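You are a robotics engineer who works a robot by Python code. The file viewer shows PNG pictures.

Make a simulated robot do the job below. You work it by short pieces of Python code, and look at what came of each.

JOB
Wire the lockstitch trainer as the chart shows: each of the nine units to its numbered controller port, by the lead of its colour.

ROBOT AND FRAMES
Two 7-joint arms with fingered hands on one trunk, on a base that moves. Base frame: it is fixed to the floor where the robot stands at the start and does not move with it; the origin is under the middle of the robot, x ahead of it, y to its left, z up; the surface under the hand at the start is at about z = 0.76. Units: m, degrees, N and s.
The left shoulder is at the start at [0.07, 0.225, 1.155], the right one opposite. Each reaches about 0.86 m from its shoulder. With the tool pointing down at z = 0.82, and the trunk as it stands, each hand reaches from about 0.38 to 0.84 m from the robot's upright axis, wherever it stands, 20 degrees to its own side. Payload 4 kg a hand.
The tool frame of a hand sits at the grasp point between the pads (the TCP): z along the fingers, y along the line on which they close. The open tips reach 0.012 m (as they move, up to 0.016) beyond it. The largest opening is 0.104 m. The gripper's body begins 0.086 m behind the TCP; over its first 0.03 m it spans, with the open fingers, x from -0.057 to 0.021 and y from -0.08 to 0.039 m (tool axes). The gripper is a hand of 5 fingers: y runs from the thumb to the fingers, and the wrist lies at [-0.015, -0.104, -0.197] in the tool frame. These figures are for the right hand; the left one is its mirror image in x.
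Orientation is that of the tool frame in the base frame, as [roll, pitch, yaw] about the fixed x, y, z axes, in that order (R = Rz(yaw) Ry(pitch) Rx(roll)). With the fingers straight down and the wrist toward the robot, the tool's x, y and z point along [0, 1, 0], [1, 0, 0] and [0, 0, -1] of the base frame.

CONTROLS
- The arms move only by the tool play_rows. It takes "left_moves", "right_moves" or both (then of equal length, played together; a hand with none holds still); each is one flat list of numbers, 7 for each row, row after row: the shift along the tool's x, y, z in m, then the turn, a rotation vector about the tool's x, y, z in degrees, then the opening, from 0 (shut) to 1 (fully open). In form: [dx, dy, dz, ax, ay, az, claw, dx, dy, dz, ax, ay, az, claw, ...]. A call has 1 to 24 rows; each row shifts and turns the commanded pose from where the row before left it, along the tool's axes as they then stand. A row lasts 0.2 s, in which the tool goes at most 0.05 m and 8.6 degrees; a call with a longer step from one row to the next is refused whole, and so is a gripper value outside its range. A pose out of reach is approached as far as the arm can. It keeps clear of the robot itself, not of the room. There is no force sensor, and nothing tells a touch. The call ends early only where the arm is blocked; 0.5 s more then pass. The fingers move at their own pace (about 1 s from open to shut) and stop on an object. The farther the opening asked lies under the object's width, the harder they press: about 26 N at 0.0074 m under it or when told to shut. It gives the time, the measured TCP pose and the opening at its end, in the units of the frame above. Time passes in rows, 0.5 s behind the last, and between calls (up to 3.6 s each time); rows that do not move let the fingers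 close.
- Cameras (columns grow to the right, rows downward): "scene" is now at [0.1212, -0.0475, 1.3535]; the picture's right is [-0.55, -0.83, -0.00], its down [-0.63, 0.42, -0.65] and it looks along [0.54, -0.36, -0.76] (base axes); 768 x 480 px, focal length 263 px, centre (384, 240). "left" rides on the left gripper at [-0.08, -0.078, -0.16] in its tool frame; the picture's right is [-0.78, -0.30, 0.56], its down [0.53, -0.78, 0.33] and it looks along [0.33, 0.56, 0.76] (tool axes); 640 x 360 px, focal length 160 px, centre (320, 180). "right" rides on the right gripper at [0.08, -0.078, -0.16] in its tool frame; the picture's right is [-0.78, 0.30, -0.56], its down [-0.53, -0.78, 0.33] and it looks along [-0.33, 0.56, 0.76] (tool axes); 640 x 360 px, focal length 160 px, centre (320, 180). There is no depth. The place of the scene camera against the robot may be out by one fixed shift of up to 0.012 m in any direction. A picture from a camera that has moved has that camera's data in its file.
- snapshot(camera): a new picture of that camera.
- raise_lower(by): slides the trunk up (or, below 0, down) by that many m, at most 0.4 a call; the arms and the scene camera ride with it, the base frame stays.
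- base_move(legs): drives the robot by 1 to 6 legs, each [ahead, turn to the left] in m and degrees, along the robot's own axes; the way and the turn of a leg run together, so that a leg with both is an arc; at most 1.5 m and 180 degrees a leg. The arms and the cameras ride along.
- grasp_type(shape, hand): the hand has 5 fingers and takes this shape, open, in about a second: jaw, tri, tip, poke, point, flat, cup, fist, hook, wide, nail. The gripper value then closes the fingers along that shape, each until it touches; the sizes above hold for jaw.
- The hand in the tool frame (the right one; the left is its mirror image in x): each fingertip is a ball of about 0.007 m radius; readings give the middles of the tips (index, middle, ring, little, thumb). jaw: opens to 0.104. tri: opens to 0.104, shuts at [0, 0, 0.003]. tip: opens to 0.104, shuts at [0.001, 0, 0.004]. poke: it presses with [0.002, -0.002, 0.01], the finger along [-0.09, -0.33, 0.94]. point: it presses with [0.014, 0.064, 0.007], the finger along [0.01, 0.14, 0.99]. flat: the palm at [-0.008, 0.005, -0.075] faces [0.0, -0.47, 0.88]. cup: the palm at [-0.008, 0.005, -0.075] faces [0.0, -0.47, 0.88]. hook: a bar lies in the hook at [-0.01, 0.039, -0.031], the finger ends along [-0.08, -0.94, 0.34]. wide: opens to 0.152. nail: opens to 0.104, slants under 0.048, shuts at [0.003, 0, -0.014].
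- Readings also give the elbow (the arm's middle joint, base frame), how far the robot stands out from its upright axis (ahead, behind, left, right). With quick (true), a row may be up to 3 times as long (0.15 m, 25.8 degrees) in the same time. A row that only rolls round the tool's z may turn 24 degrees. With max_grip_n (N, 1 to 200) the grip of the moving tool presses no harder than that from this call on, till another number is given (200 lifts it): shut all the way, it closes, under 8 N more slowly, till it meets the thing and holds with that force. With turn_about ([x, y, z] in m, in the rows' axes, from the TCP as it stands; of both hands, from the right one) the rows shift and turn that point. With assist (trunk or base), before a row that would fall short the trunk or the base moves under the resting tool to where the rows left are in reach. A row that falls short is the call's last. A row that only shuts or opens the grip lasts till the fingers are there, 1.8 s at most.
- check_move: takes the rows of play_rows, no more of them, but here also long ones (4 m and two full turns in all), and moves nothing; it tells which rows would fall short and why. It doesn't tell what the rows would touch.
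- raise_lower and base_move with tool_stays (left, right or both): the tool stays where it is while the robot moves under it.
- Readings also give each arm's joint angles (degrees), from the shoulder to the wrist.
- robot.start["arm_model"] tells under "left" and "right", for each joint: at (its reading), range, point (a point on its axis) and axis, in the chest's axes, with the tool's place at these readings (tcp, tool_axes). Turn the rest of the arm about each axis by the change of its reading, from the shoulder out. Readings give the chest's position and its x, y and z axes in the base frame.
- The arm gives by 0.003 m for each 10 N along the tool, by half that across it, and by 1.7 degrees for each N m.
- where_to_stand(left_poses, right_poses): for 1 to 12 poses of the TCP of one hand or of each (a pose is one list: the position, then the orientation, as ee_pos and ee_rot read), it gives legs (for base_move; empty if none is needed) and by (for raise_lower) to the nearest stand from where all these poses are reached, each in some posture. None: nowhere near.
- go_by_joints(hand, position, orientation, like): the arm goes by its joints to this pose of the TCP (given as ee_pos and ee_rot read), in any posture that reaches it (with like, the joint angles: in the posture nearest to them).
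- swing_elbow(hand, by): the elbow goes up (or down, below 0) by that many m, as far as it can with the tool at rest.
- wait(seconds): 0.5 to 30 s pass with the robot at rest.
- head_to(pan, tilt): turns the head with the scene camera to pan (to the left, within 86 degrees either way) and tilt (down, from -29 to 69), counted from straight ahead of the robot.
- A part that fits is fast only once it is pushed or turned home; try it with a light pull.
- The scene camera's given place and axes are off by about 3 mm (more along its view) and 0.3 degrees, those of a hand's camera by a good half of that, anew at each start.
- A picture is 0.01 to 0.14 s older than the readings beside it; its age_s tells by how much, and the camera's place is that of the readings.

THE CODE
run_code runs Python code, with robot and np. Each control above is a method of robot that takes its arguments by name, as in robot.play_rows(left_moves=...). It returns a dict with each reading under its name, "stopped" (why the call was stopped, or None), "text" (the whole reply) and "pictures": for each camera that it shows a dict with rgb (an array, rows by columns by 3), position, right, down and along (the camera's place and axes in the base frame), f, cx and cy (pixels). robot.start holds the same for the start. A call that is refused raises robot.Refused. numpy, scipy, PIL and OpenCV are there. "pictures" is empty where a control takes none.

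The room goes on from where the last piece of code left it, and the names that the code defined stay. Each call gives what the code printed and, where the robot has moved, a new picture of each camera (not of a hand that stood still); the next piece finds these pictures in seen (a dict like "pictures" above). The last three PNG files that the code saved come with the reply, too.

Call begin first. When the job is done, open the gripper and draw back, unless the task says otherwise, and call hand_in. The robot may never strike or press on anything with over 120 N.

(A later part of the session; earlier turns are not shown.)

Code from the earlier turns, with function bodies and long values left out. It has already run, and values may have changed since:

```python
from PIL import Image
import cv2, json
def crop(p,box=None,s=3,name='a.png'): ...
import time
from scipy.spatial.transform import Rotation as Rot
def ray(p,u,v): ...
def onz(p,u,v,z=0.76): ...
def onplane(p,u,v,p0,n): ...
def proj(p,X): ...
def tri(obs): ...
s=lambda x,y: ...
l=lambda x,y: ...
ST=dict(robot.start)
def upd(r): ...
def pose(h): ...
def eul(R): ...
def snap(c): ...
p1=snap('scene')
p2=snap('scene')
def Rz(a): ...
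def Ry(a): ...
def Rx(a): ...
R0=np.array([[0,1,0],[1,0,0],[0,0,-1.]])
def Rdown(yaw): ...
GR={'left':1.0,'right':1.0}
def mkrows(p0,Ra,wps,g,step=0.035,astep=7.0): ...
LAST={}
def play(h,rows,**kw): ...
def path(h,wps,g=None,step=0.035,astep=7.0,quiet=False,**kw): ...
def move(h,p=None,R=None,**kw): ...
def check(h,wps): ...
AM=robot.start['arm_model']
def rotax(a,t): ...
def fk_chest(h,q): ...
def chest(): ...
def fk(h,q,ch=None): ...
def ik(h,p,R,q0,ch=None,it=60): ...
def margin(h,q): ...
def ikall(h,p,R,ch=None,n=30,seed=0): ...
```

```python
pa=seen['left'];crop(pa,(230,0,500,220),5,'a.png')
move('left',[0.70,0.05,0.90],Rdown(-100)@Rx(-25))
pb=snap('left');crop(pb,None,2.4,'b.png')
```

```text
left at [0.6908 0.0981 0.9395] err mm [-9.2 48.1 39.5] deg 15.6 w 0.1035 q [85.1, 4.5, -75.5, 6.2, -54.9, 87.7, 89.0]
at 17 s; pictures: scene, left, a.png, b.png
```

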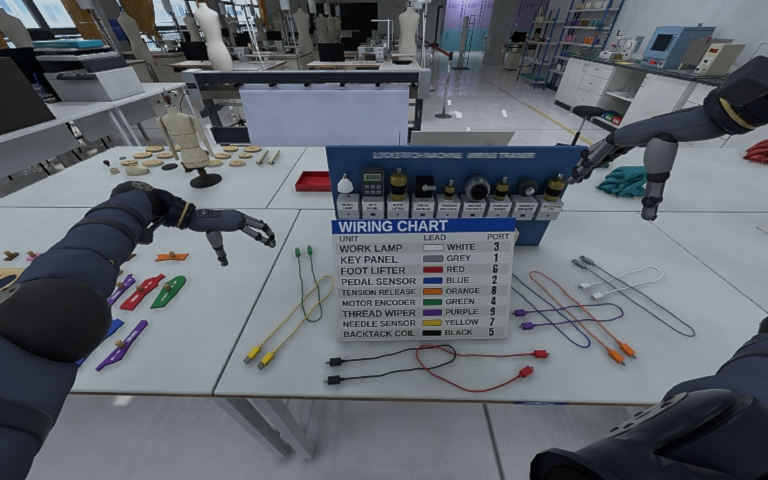

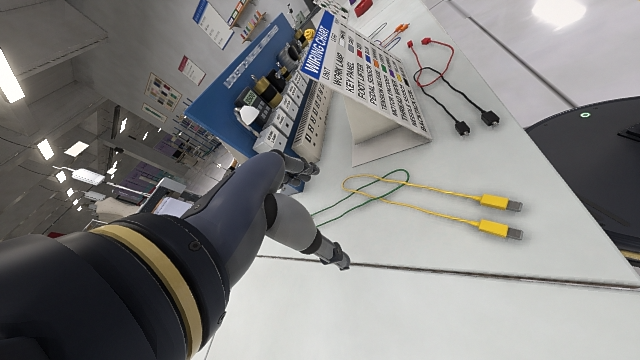

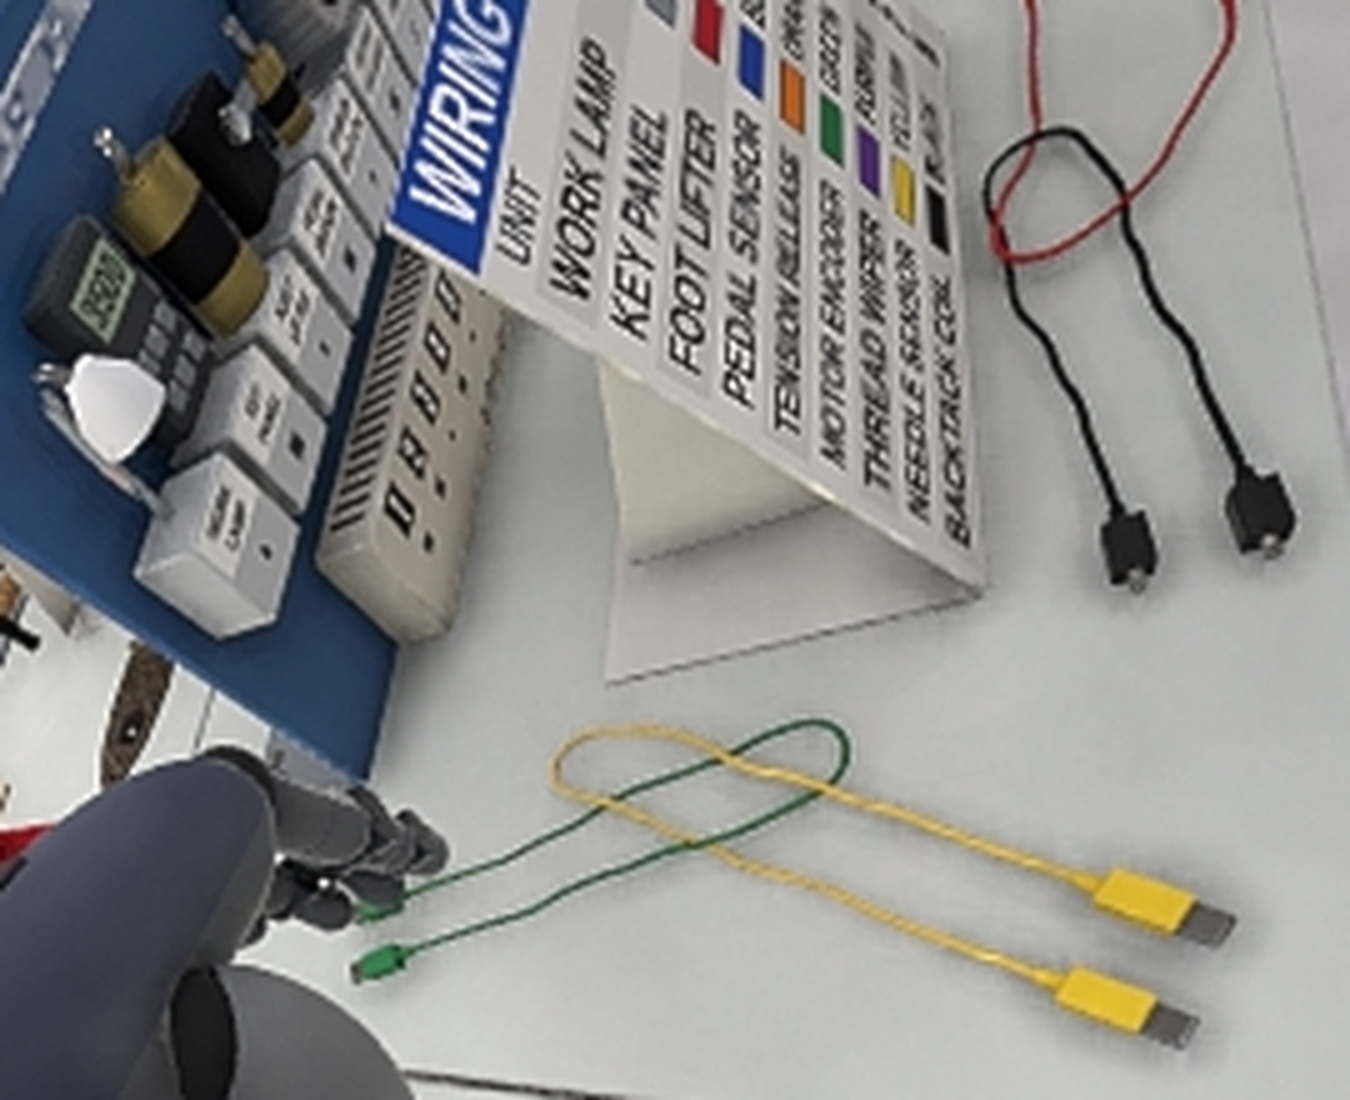

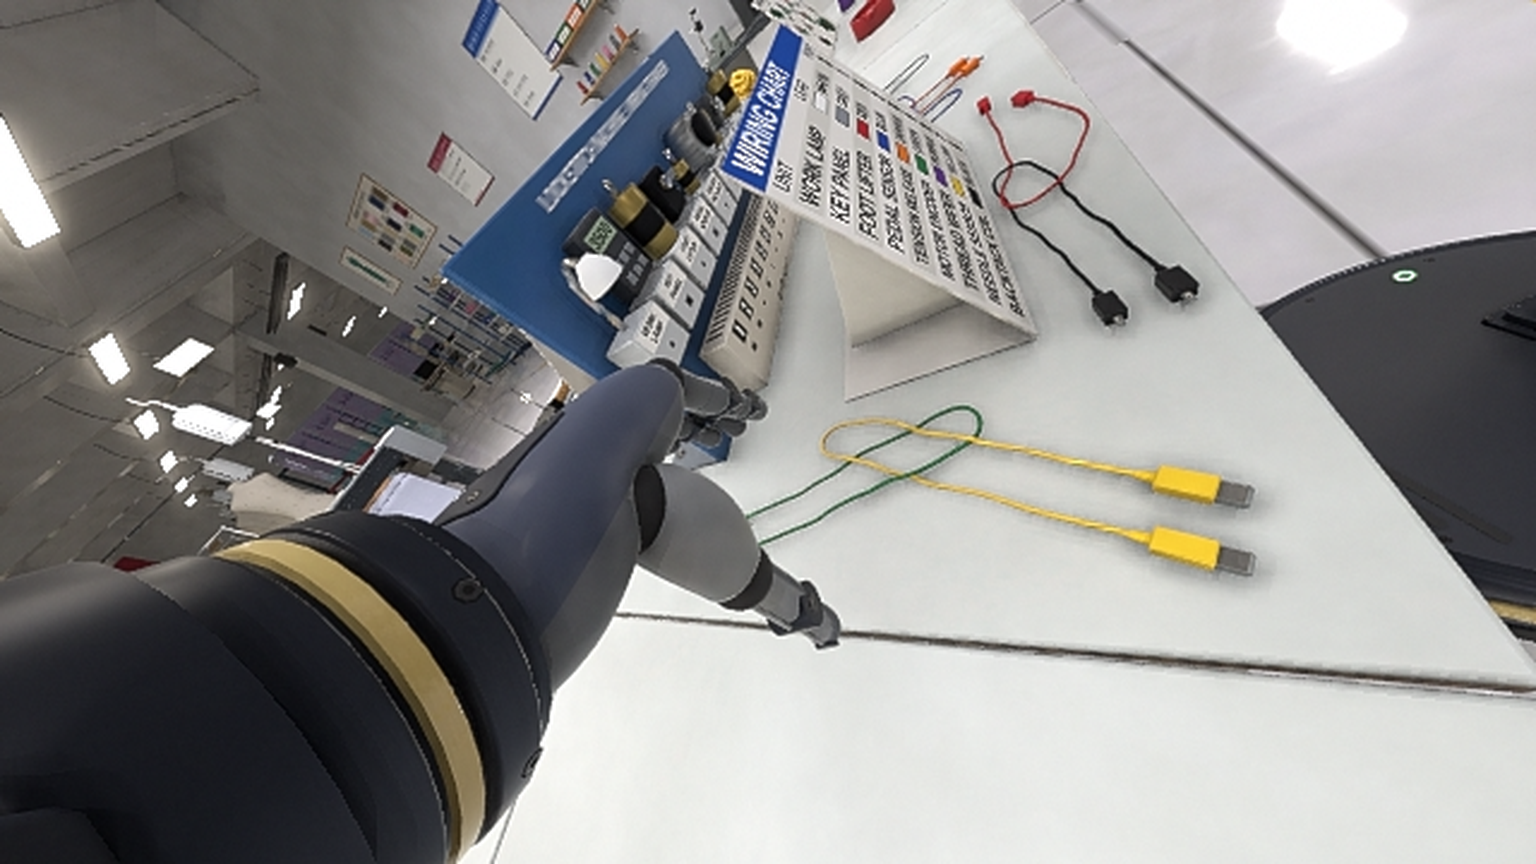

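```python
move('left',[0.55,0.25,1.1],Rdown(-70))
a=lambda x,y:(pa,230+x/5,y/5)
b=lambda x,y:(pb,x/2.4,y/2.4)
print('foot back left',tri([a(608,685),b(845,400)]),onz(*a(608,685),0.762),onz(*b(845,400),0.762))
print('foot front left',tri([a(985,595),b(1037,337),s(400,872),r_(432,382)]) if 'r_' in dir() else tri([a(985,595),b(1037,337),s(400,872)]))
print('strut bottom',onz(*a(632,563),0.763))
print('TL',tri([a(388,228),b(722,175),l(215,783),s(290,443)]))
PSI=-22.0
def T2B(n,t,z): return Rz(PSI)@np.array([n,t,z],float)
def B2T(X): return np.array(X)@Rz(PSI)
def ortho(p,n0,n1,t0,t1,z=0.76,res=0.0015,grid=0.1):
    ns=np.arange(n1,n0,-res);ts=np.arange(t1,t0,-res)
    TT,NN=np.meshgrid(ts,ns)
    X=np.stack([NN,TT,np.full_like(NN,z)],-1)@Rz(PSI).T
    uv=proj(p,X).astype(np.float32)
    back=((X-p['position'])@p['along'])<=0.01
    uv[back]=-10
    im=cv2.remap(p['rgb'],uv[...,0]-0.5,uv[...,1]-0.5,cv2.INTER_CUBIC)
    im=np.ascontiguousarray(im)
    if grid:
        for n in np.arange(np.ceil(n0/grid)*grid,n1,grid):
            y=int(round((n1-n)/res));cv2.line(im,(0,y),(12,y),(255,0,255),1);cv2.putText(im,'%.2f'%n,(14,y+4),0,0.4,(255,0,255),1)
            for t in np.arange(np.ceil(t0/grid)*grid,t1,grid):
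                x=int(round((t1-t)/res));cv2.drawMarker(im,(x,y),(255,0,255),cv2.MARKER_CROSS,5,1)
        for t in np.arange(np.ceil(t0/grid)*grid,t1,grid):
            x=int(round((t1-t)/res));cv2.line(im,(x,0),(x,12),(255,0,255),1);cv2.putText(im,'%.2f'%t,(x-15,24),0,0.4,(255,0,255),1)
    return im
ps=snap('scene')
Image.fromarray(ortho(ps,0.2,1.5,-1.3,1.1)).save('a.png')
Image.fromarray(ortho(p2,0.2,1.5,-1.7,0.7)).save('b.png')
Image.fromarray(ortho(p1,0.2,1.5,-1.0,1.4)).save('c.png')
```

```text
left at [0.549  0.2498 1.0994] err mm [-1.  -0.2 -0.6] deg 0.3 w 0.1035 q [101.4, 56.1, -80.7, 85.9, -62.2, 79.4, 143.3]
foot back left (array([ 0.664 , -0.1059,  0.7776]), [[-0.0, -0.0], [0.0, 0.0]]) [ 0.6672 -0.1196  0.762 ] [ 0.6666 -0.1222  0.762 ]
foot front left (array([ 0.4884, -0.0538,  0.7623]), [[0.1, -0.4], [-0.8, 0.2], [-0.3, 0.6]])
strut bottom [ 0.628  -0.1974  0.763 ]
TL (array([ 0.6298, -0.1056,  1.0244]), [[0.9, 0.6], [-0.7, 0.1], [1.2, 0.5], [-1.1, -0.9]])
at 19 s; pictures: scene, left, a.png, b.png, c.png
```

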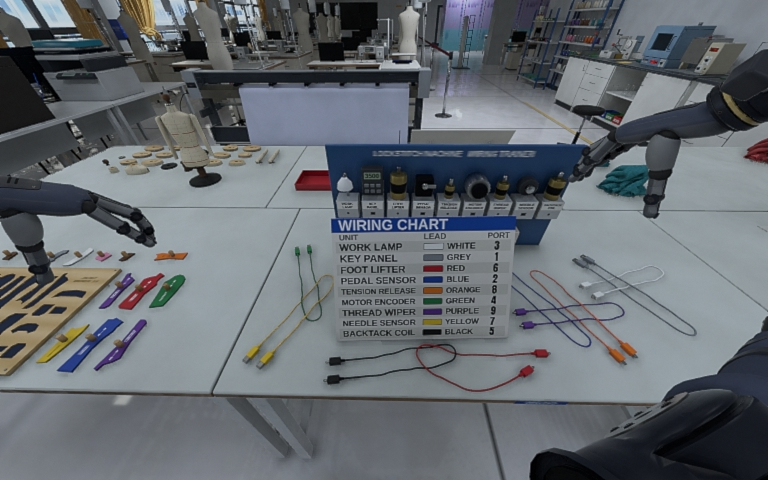

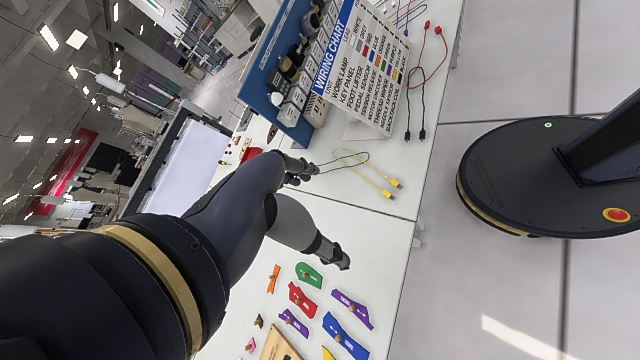

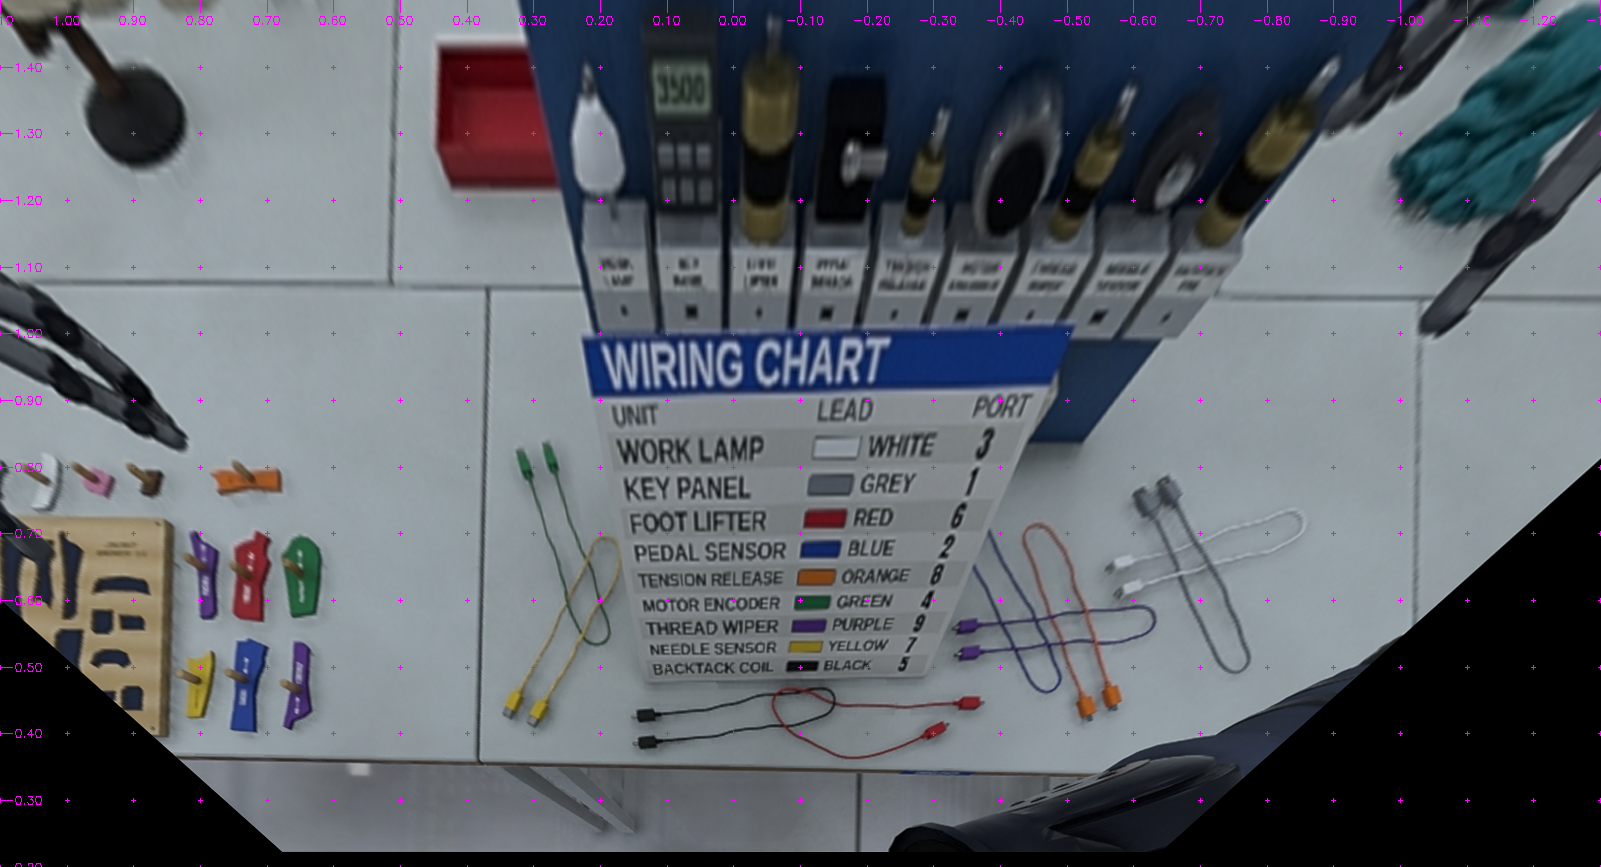

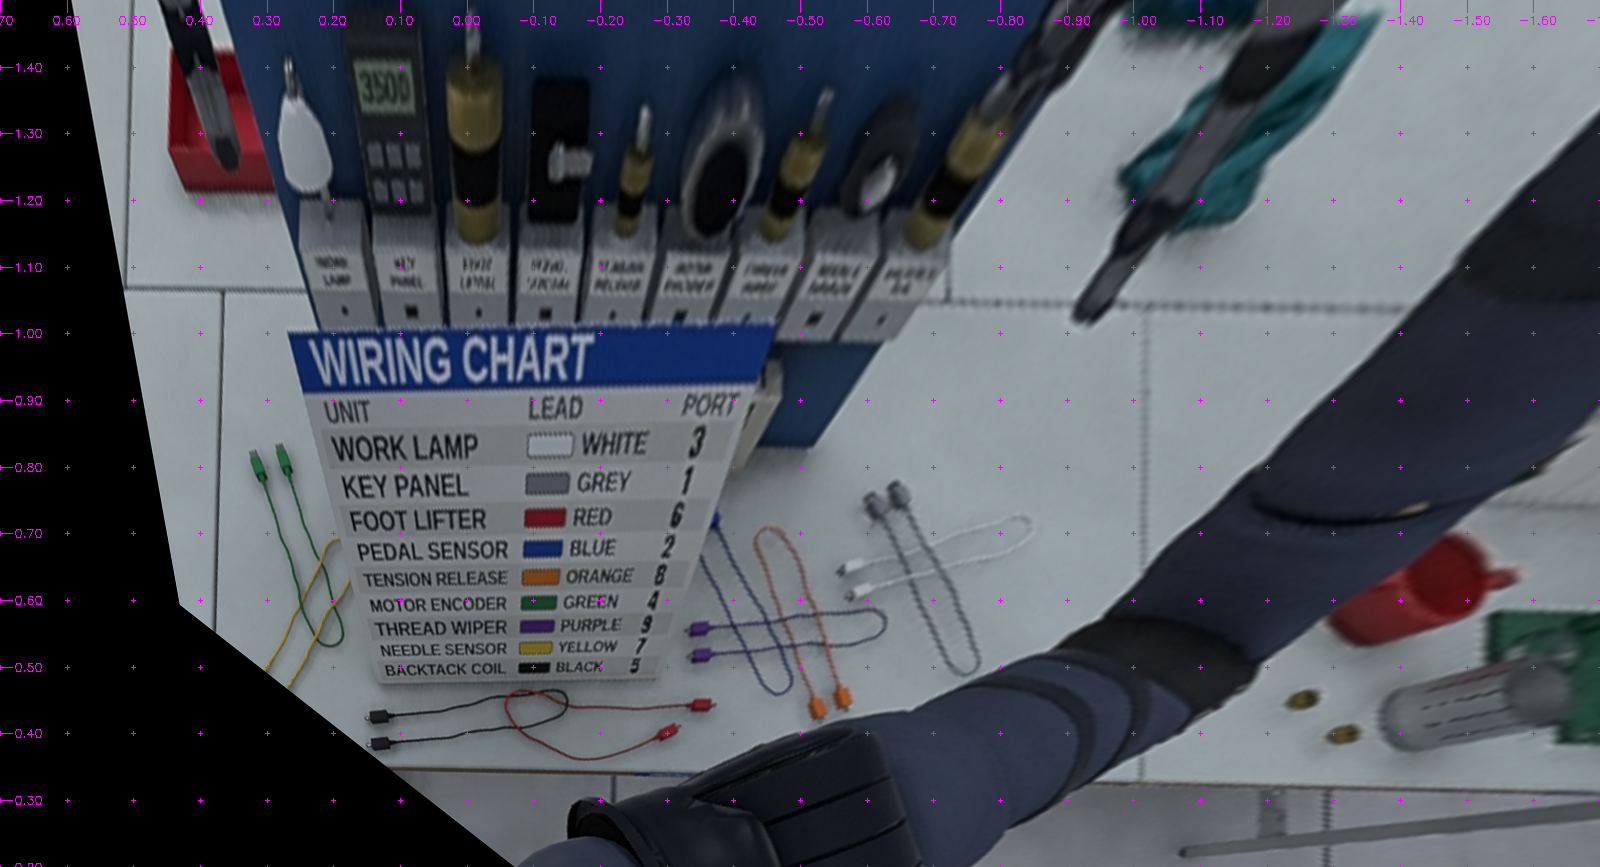

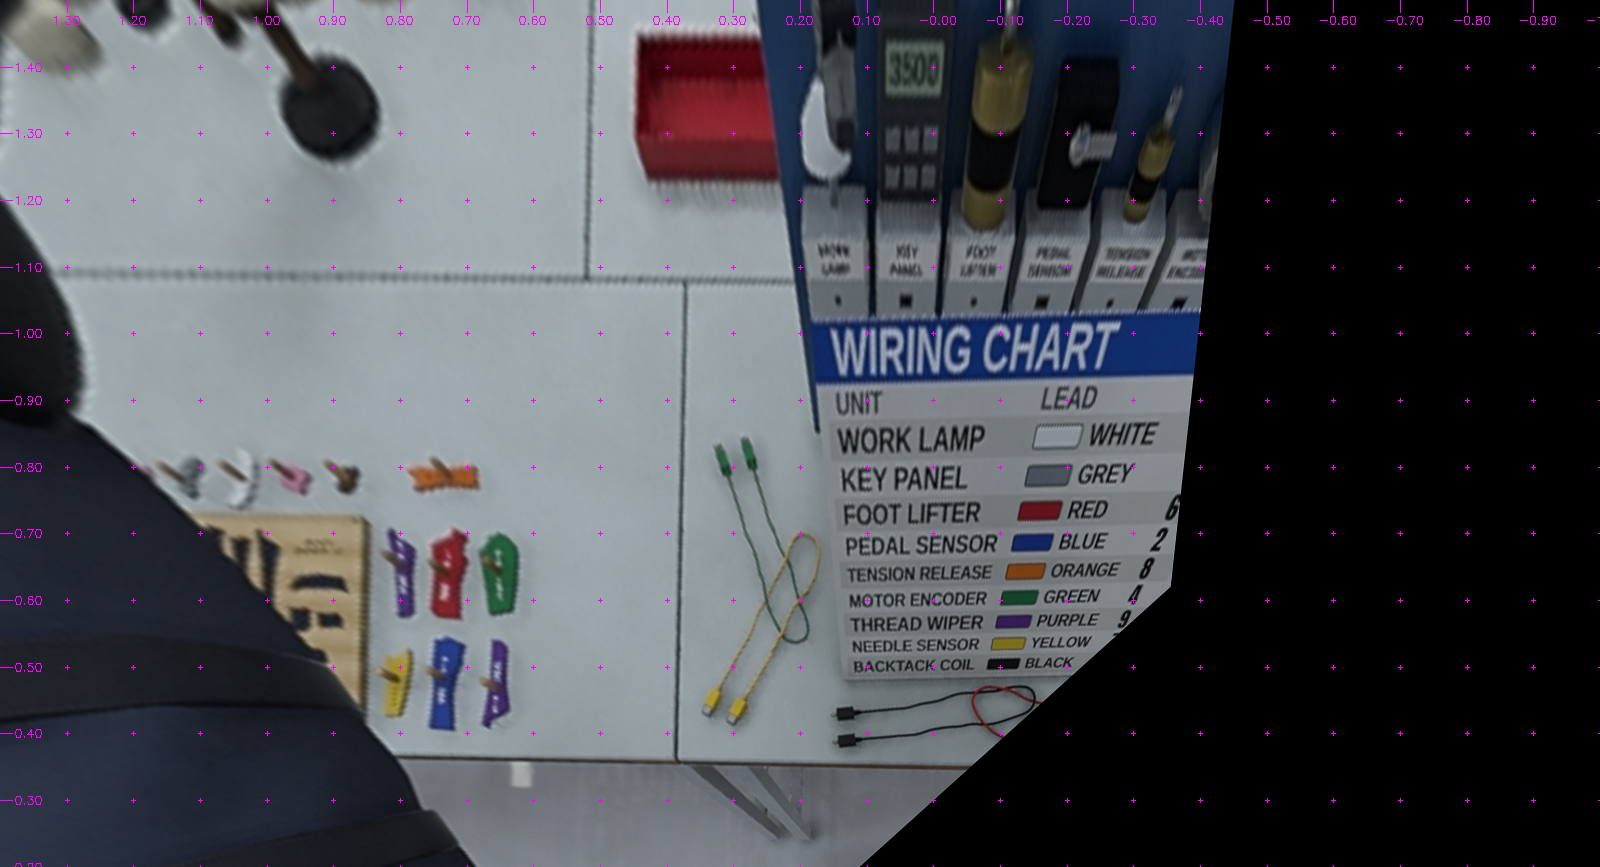

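```python
move('left',[0.42,0.10,1.15],Rdown(-70))
upd(robot.head_to(pan=22,tilt=30))
def grip(h,g,n=1,**kw):
    GR[h]=g
    return play(h,[[0,0,0,0,0,0,g]]*n,**kw)
ims=[];imh=[]
for sh in('tip','nail','tri'):
    upd(robot.grasp_type(shape=sh,hand='left'))
    print(sh,ST['left_grip_width'],ST['left_fingertips'])
    for g in(0.5,0.3,0.18,0.0):
        grip('left',g)
        print('  ',g,ST['left_grip_width'],ST['left_fingertips'])
        if g==0.18:
            ims.append(snap('scene')['rgb'][120:400,200:560]);imh.append(snap('left')['rgb'][100:300,200:440])
crop(np.hstack(ims),None,1.6,'a.png');crop(np.hstack(imh),None,2.4,'b.png')
```

```text
left at [0.422 0.1   1.15 ] err mm [2. 0. 0.] deg 0.2 w 0.1035 q [128.6, 50.6, -100.2, 113.9, -55.0, 61.8, 172.3]
tip 0.1035 [[-0.0003, 0.0582, 0.0032], [0.0089, -0.004, -0.0427], [0.0246, -0.0078, -0.0516], [0.0356, -0.0093, -0.057], [0.0006, -0.0593, 0.0017]]
   0.5 0.0507 [[-0.0008, 0.0325, 0.0048], [0.009, -0.0036, -0.047], [0.0256, -0.0067, -0.056], [0.0356, -0.0081, -0.0615], [0.0004, -0.0342, 0.0029]]
   0.3 0.0319 [[-0.001, 0.0207, 0.0037], [0.009, -0.0036, -0.047], [0.0252, -0.0067, -0.0554], [0.0356, -0.0081, -0.0615], [-0.0001, -0.0231, 0.0024]]
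   0.18 0.0177 [[-0.0016, 0.0102, 0.0018], [0.0088, -0.0041, -0.048], [0.0249, -0.0073, -0.0562], [0.0371, -0.008, -0.0626], [-0.0011, -0.0095, 0.0013]]
   0.0 0.0 [[-0.0019, 0.0013, 0.0041], [0.0093, -0.0041, -0.049], [0.0257, -0.0071, -0.0581], [0.0364, -0.0086, -0.0646], [0.0014, -0.0056, 0.0039]]
nail 0.0944 [[-0.0014, 0.048, 0.0049], [0.009, -0.004, -0.0486], [0.0242, -0.0075, -0.0561], [0.0356, -0.0078, -0.0639], [-0.0002, -0.0559, 0.0033]]
   0.5 0.0525 [[-0.0007, 0.0329, -0.0102], [0.0081, -0.003, -0.047], [0.0248, -0.0072, -0.055], [0.0358, -0.0079, -0.0623], [-0.0004, -0.0327, -0.0121]]
   0.3 0.0308 [[-0.0015, 0.0223, -0.0136], [0.0089, -0.0044, -0.0462], [0.0248, -0.0072, -0.055], [0.0358, -0.0079, -0.0623], [-0.0017, -0.0234, -0.0155]]
   0.18 0.0177 [[-0.0033, 0.0158, -0.0132], [0.0089, -0.0044, -0.0462], [0.0248, -0.0072, -0.055], [0.0361, -0.0082, -0.0617], [-0.003, -0.017, -0.0157]]
   0.0 0.0 [[-0.0039, 0.0059, -0.0127], [0.0089, -0.0044, -0.0462], [0.0255, -0.0069, -0.0559], [0.0366, -0.008, -0.0619], [-0.0021, -0.0066, -0.014]]
tri 0.0946 [[-0.007, 0.0565, 0.0038], [0.0087, 0.0559, 0.0042], [0.0255, -0.0069, -0.0559], [0.0365, -0.0078, -0.0623], [0.0, -0.0567, 0.0035]]
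   0.5 0.0487 [[-0.0091, 0.0305, 0.004], [0.0084, 0.0325, 0.0037], [0.0255, -0.0069, -0.0559], [0.0365, -0.0078, -0.0623], [-0.0005, -0.0312, 0.0026]]
   0.3 0.0321 [[-0.0089, 0.0213, 0.0035], [0.0083, 0.0219, 0.0029], [0.0255, -0.0069, -0.0559], [0.0365, -0.0078, -0.0623], [0.0, -0.0221, 0.0021]]
   0.18 0.0191 [[-0.008, 0.0166, 0.0046], [0.0089, 0.0159, 0.0036], [0.0255, -0.0069, -0.0559], [0.0374, -0.0084, -0.062], [0.0, -0.0149, 0.0018]]
   0.0 0.0 [[-0.0078, 0.0039, 0.0051], [0.0088, 0.0029, 0.0023], [0.0256, -0.0068, -0.0569], [0.0359, -0.0084, -0.063], [0.0003, -0.0035, 0.0024]]
at 43 s; pictures: scene, left, a.png, b.png
```

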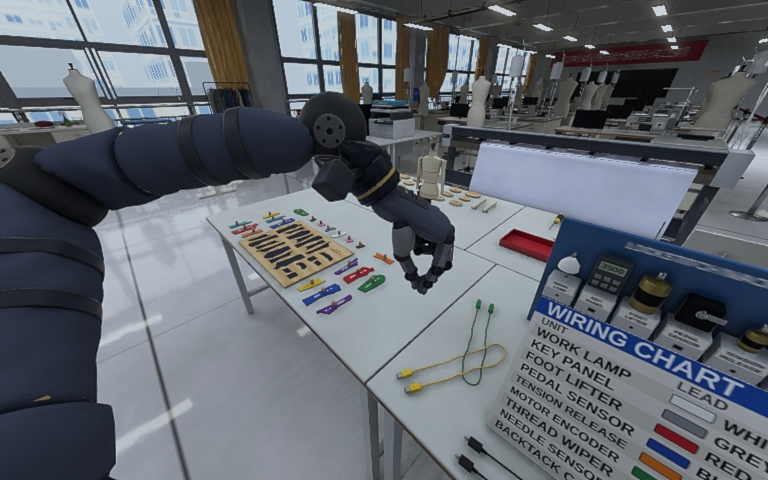

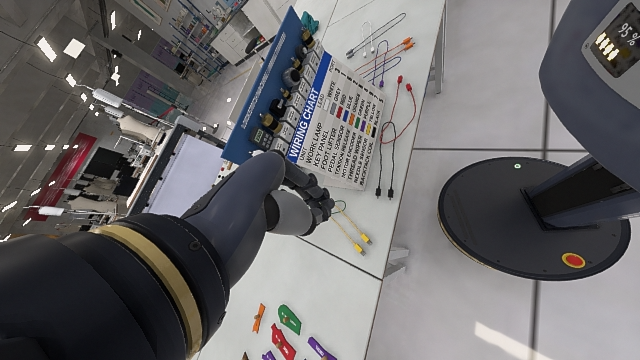

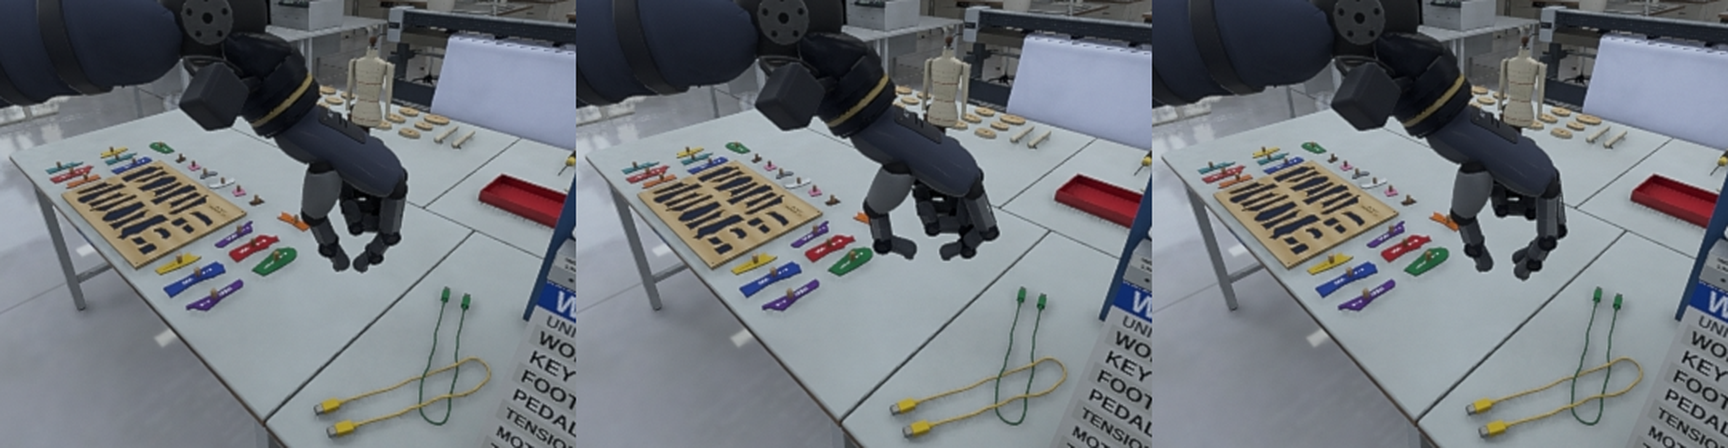

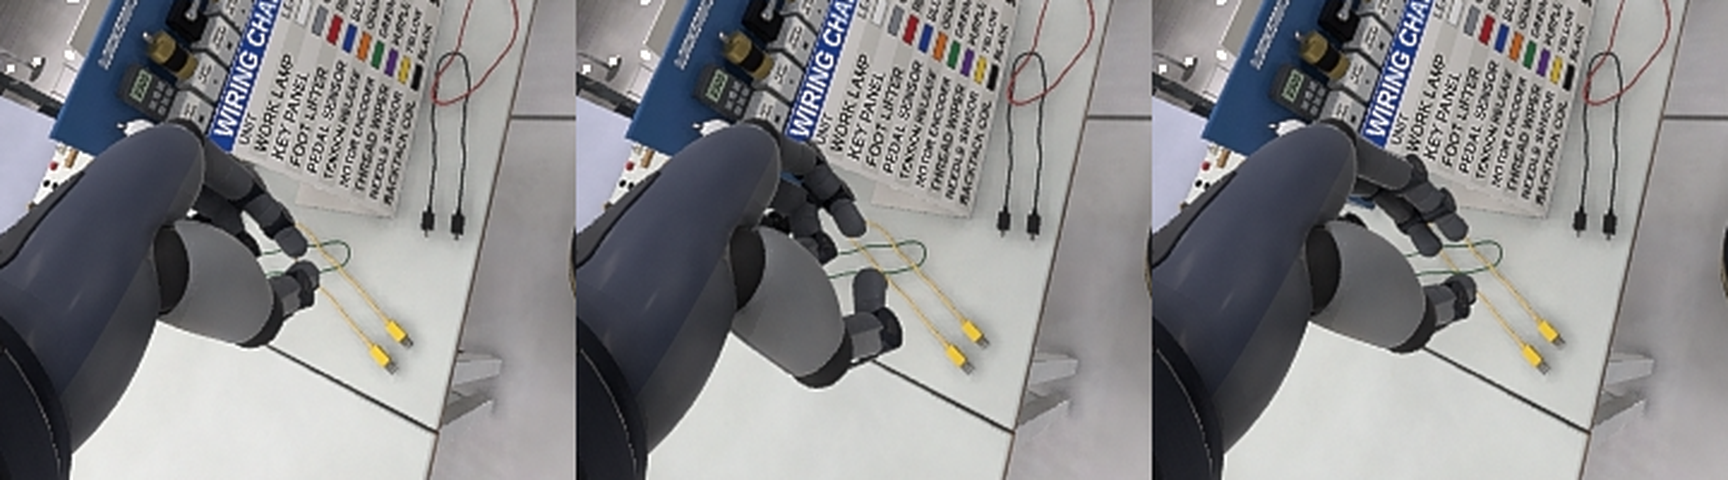

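```python
t0=time.time()
upd(robot.grasp_type(shape='jaw',hand='left'));GR['left']=1.0
move('left',[0.48,0.25,1.15],Rdown(-50))
r=upd(robot.base_move(legs=[[0,-21]]));print(r['text'])
upd(robot.head_to(pan=0,tilt=45))
cBL=np.array([0.4884,-0.0538,0.762]);cTL=np.array([0.6298,-0.1056,1.0244]);cBR=np.array([0.341,-0.4412,0.762]);cTR=np.array([0.4808,-0.4925,1.0247])
cn=Rz(-20.9)@np.array([1,0,0.]);ct=Rz(-20.9)@np.array([0,1,0.])
cu=np.sin(np.radians(30))*cn+np.cos(np.radians(30))*np.array([0,0,1.]);cb=np.cos(np.radians(30))*cn-0.5*np.array([0,0,1.])
RcR=np.column_stack([np.cross(cb,ct),cb,ct]);RcL=np.column_stack([np.cross(cb,-ct),cb,-ct])
gL=cBL+(cTL-cBL)*0.6;gR=cBR+(cTR-cBR)*0.6
print(gL,gR)
for h,p,R in(('left',gL+ct*0.1+[0,0,0.05],RcL),('right',gR-ct*0.1+[0,0,0.05],RcR)):
    for q in ikall(h,p,R)[:5]: print(h,np.round(q),margin(h,q).min().round(),B2T(fk(h,q)[2][3]))
print(time.time()-t0)
```

```text
left at [0.4755 0.2504 1.1522] err mm [-4.5  0.4  2.2] deg 0.2 w 0.0982 q [131.3, 66.3, -105.2, 105.8, -61.9, 70.9, 170.7]
clock: 47.7
left_ee_pos: [0.5363, 0.0672, 1.1526]
left_ee_rot: [179.8, 0.0, 19.4]
left_grip_width: 0.0982
left_shape: jaw
left_fingertips: [[-0.0057, 0.0575, 0.0034], [0.0115, 0.0593, 0.0041], [0.0271, 0.0601, -0.0004], [0.044, 0.0572, -0.0191], [0.0001, -0.0587, 0.0018]]
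left_joint angles: [131.3, 66.3, -105.1, 105.8, -62.0, 70.9, 170.7]
left_elbow: [0.36, 0.4175, 1.2494]
right_ee_pos: [0.1417, -0.5821, 1.16]
right_ee_rot: [179.9, 0.0, 69.3]
right_grip_width: 0.1039
right_shape: jaw
right_fingertips: [[0.0057, 0.0578, 0.0034], [-0.0117, 0.0584, 0.0044], [-0.0283, 0.059, -0.0007], [-0.0437, 0.0572, -0.0195], [0.0001, -0.059, 0.0019]]
right_joint angles: [3.0, 75.3, 56.2, 112.9, 86.6, -114.2, 11.6]
right_elbow: [-0.1163, -0.5433, 1.0881]
trunk travel left (down, up): [-0.648, 0.292]
robot x, y, heading: [-0.0043, 0.0019, -20.8]
stands out: [0.557, 0.27, 0.592, 0.61]
chest position: [-0.0005, 0.0005, 1.1534]
chest axes: [[0.9357, -0.3529, -0.0001], [0.3529, 0.9357, -0.0006], [0.0003, 0.0006, 1.0]]
head pan, tilt: [22.0, 29.9]
[ 0.5732 -0.0849  0.9194] [ 0.4249 -0.472   0.9196]
left [ 19.  36.  -1.  93.  95. -66.  59.] 49.0 [0.165  0.4256 0.9102]
left [  22.   50.  -16.   93.  -70.   52. -125.] 47.0 [0.1565 0.4777 0.9593]
left [ 25.  55. -24.  93. 117. -47.  52.] 47.0 [0.1566 0.4953 0.9843]
left [  24.   54.  -23.   93.  -64.   48. -127.] 45.0 [0.1564 0.4928 0.9803]
left [  21.   24.   11.   93.  -97.   79. -121.] 36.0 [0.1839 0.3675 0.8805]
right [ 26.  55.  -8.  66. 123. -74.  36.] 41.0 [ 0.1811 -0.4894  0.9926]
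right [ 26.  46.   7.  66. 107. -83.  40.] 32.0 [ 0.1966 -0.4576  0.9579]
right [ 26.  45.   8.  66. 106. -84.  40.] 31.0 [ 0.1981 -0.4548  0.9555]
right [  26.   57.  -11.   66.  -54.   73. -145.] 27.0 [ 0.1792 -0.4944  0.9997]
right [  28.   60.  -18.   66.  -48.   70. -148.] 24.0 [ 0.1768 -0.5036  1.0153]
6.447171449661255
at 50 s; pictures: scene, right, left
```

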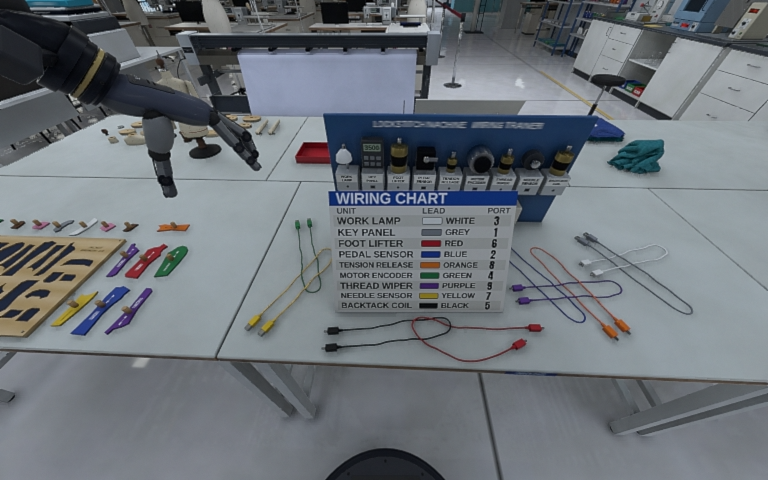

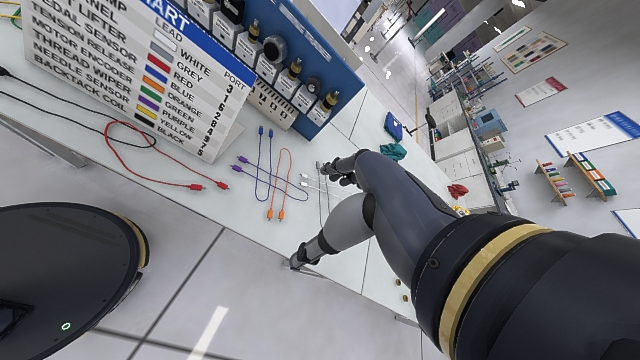

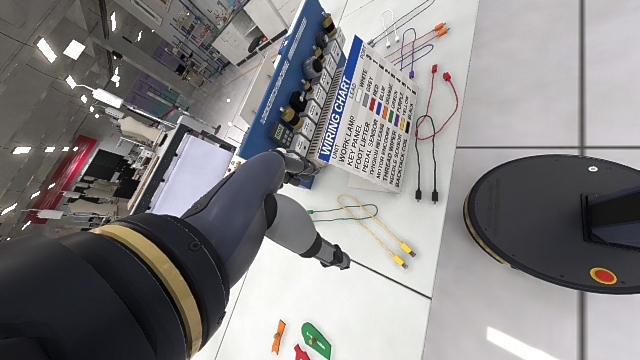

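```python
PSI=-23.0
ps0=seen['scene']
def handpts(h,p,R):
    sx=1 if h=='right' else -1
    P=np.array([[0,0.03,0.0,0.012],[0,-0.03,0.0,0.012],[0,0.045,-0.04,0.02],[0,-0.04,-0.04,0.02],[-0.04,0.02,-0.055,0.02],[-0.015,0,-0.1,0.04],[-0.015,-0.06,-0.14,0.042],[0.08,-0.083,-0.17,0.032]])
    P[:,0]*=sx
    return np.c_[P[:,:3]@R.T+p,P[:,3]]
def armpts(h,q,ch=None):
    p,R,pts=fk(h,q,ch)
    a=[np.r_[pts[3]+(pts[5]-pts[3])*s,0.055] for s in np.linspace(0,1,6)]+[np.r_[pts[1]+(pts[3]-pts[1])*s,0.065] for s in (0.4,0.7)]
    return np.vstack([handpts(h,p,R),a])
BOX={'table':([0.34,-3,0],[2,3,0.76]),'trainer':([0.78,-0.54,0.76],[0.87,0.2,1.12]),'chart':([0.47,-0.28,0.76],[0.67,0.15,1.03])}
def clear(P,skip=()):
    X=B2T(P[:,:3]);out={}
    for k,(lo,hi) in BOX.items():
        if k in skip: continue
        d=np.linalg.norm(np.maximum(np.maximum(np.array(lo)-X,X-np.array(hi)),0),axis=1)-P[:,3];out[k]=d.min()
    return out
def jpath_clear(h,q0,q1):
    res={}
    for s in np.linspace(0,1,25):
        for k,v in clear(armpts(h,np.array(q0)+(np.array(q1)-np.array(q0))*s)).items(): res[k]=round(min(res.get(k,9),v),3)
    return res
def gj(h,p,R,like,minc=0.04):
    q,e=ik(h,p,R,like)
    c=jpath_clear(h,ST[h+'_joint angles'],q)
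    print('gj',h,np.round(q),'e %.4f'%e,c)
    if e>2e-3 or min(c.values())<minc: raise Exception('gj not safe')
    r=upd(robot.go_by_joints(hand=h,position=[float(x) for x in p],orientation=eul(R),like=[float(x) for x in q]))
    print('  ->',ST[h+'_ee_pos'],ST[h+'_joint angles'])
move('left',T2B(0.47,0.42,1.12),Rdown(-55))
gj('left',gL+ct*0.25+[0,0,0.15],RcL,[22,50,-16,93,110,-50,55])
gj('right',gR-ct*0.22+[0,0,0.15],RcR,[26,55,-8,66,123,-74,36])
move('left',gL+ct*0.06,RcL,g=0.6)
move('right',gR-ct*0.06,RcR,g=0.6)
```

```text
left at [0.596  0.2044 1.1202] err mm [-0.7  1.4  0.2] deg 0.4 w 0.0982 q [128.7, 80.4, -104.8, 98.1, -70.3, 76.3, 165.0]
gj left [ 33.  60. -10.  75. 123. -73.  50.] e 0.0001 {'table': np.float64(0.245), 'trainer': np.float64(0.259), 'chart': np.float64(0.226)}
  -> [0.663, 0.1501, 1.0691] [36.5, 66.1, -20.4, 75.7, 131.6, -68.5, 46.1]
gj right [ 59.  58. -17.  33. 116. -98.  31.] e 0.0001 {'table': np.float64(0.245), 'trainer': np.float64(0.136), 'chart': np.float64(0.195)}
  -> [0.3463, -0.6775, 1.07] [58.6, 56.7, -12.8, 32.2, 112.1, -99.5, 30.9]
left at [ 0.5954 -0.0302  0.9186] err mm [ 0.8 -1.4 -0.8] deg 0.2 w 0.0621 q [25.4, 51.7, -32.1, 92.3, 116.9, -39.8, 48.0]
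right at [ 0.4027 -0.5283  0.9175] err mm [-0.8 -0.3 -2.1] deg 0.4 w 0.0619 q [20.1, 50.8, -7.9, 70.5, 120.5, -68.3, 34.2]
at 66 s; pictures: scene, right, left
```

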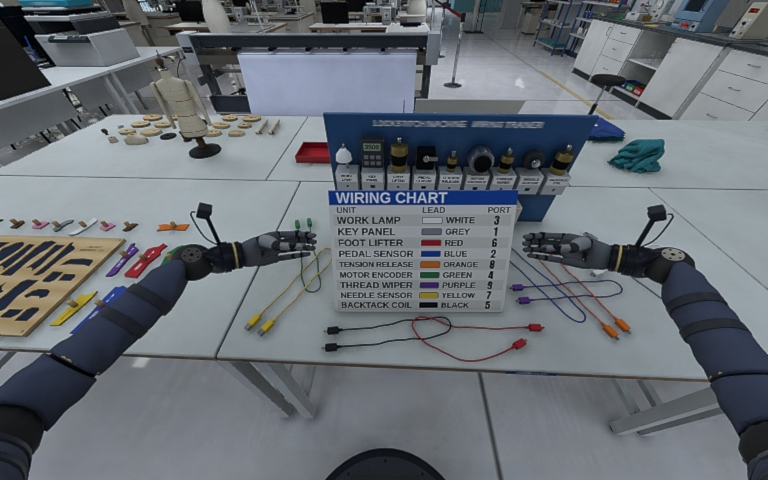

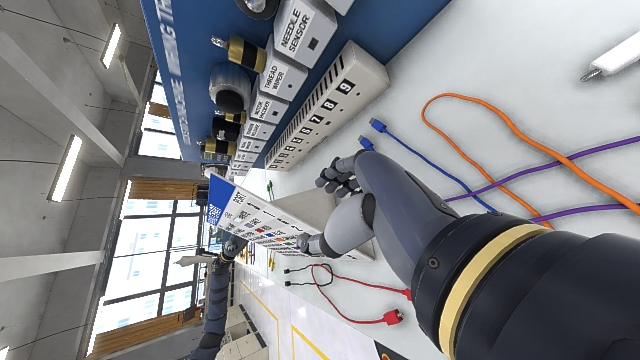

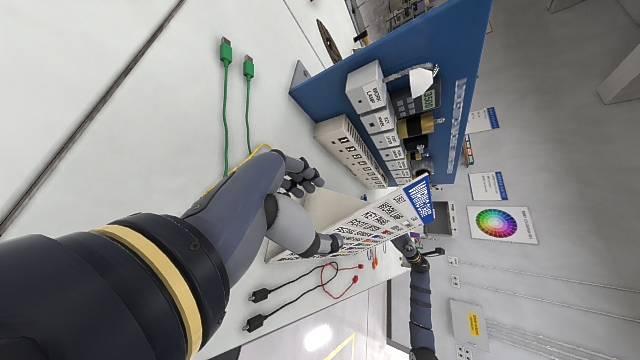

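```python
def over(p,pts,box=None,s=3,name=None,lines=(),col=(255,0,255),ms=8):
    im=Image.fromarray(p['rgb'])
    if box is None: box=(0,0,im.width,im.height)
    box=tuple(int(round(v)) for v in box)
    im=np.array(im.crop(box).resize((int((box[2]-box[0])*s),int((box[3]-box[1])*s)),Image.BICUBIC))
    f=lambda X:tuple(int(round(v)) for v in ((proj(p,X)-box[:2])*s))
    for X in pts: cv2.drawMarker(im,f(X),col,cv2.MARKER_CROSS,ms,1)
    for A,B in lines: cv2.line(im,f(A),f(B),(0,255,255),1)
    if name: Image.fromarray(im).save(name)
    return im
pl0=seen['left'];pr0=seen['right']
over(pl0,[cBL,cTL,cTR,cBR,gL],(200,100,480,320),4.5,'a.png',[(cBL,cTL)])
over(pr0,[cBL,cTL,cTR,cBR,gR],(160,100,440,320),4.5,'b.png',[(cBR,cTR)]);
```

```text
at 66 s; pictures: a.png, b.png
```

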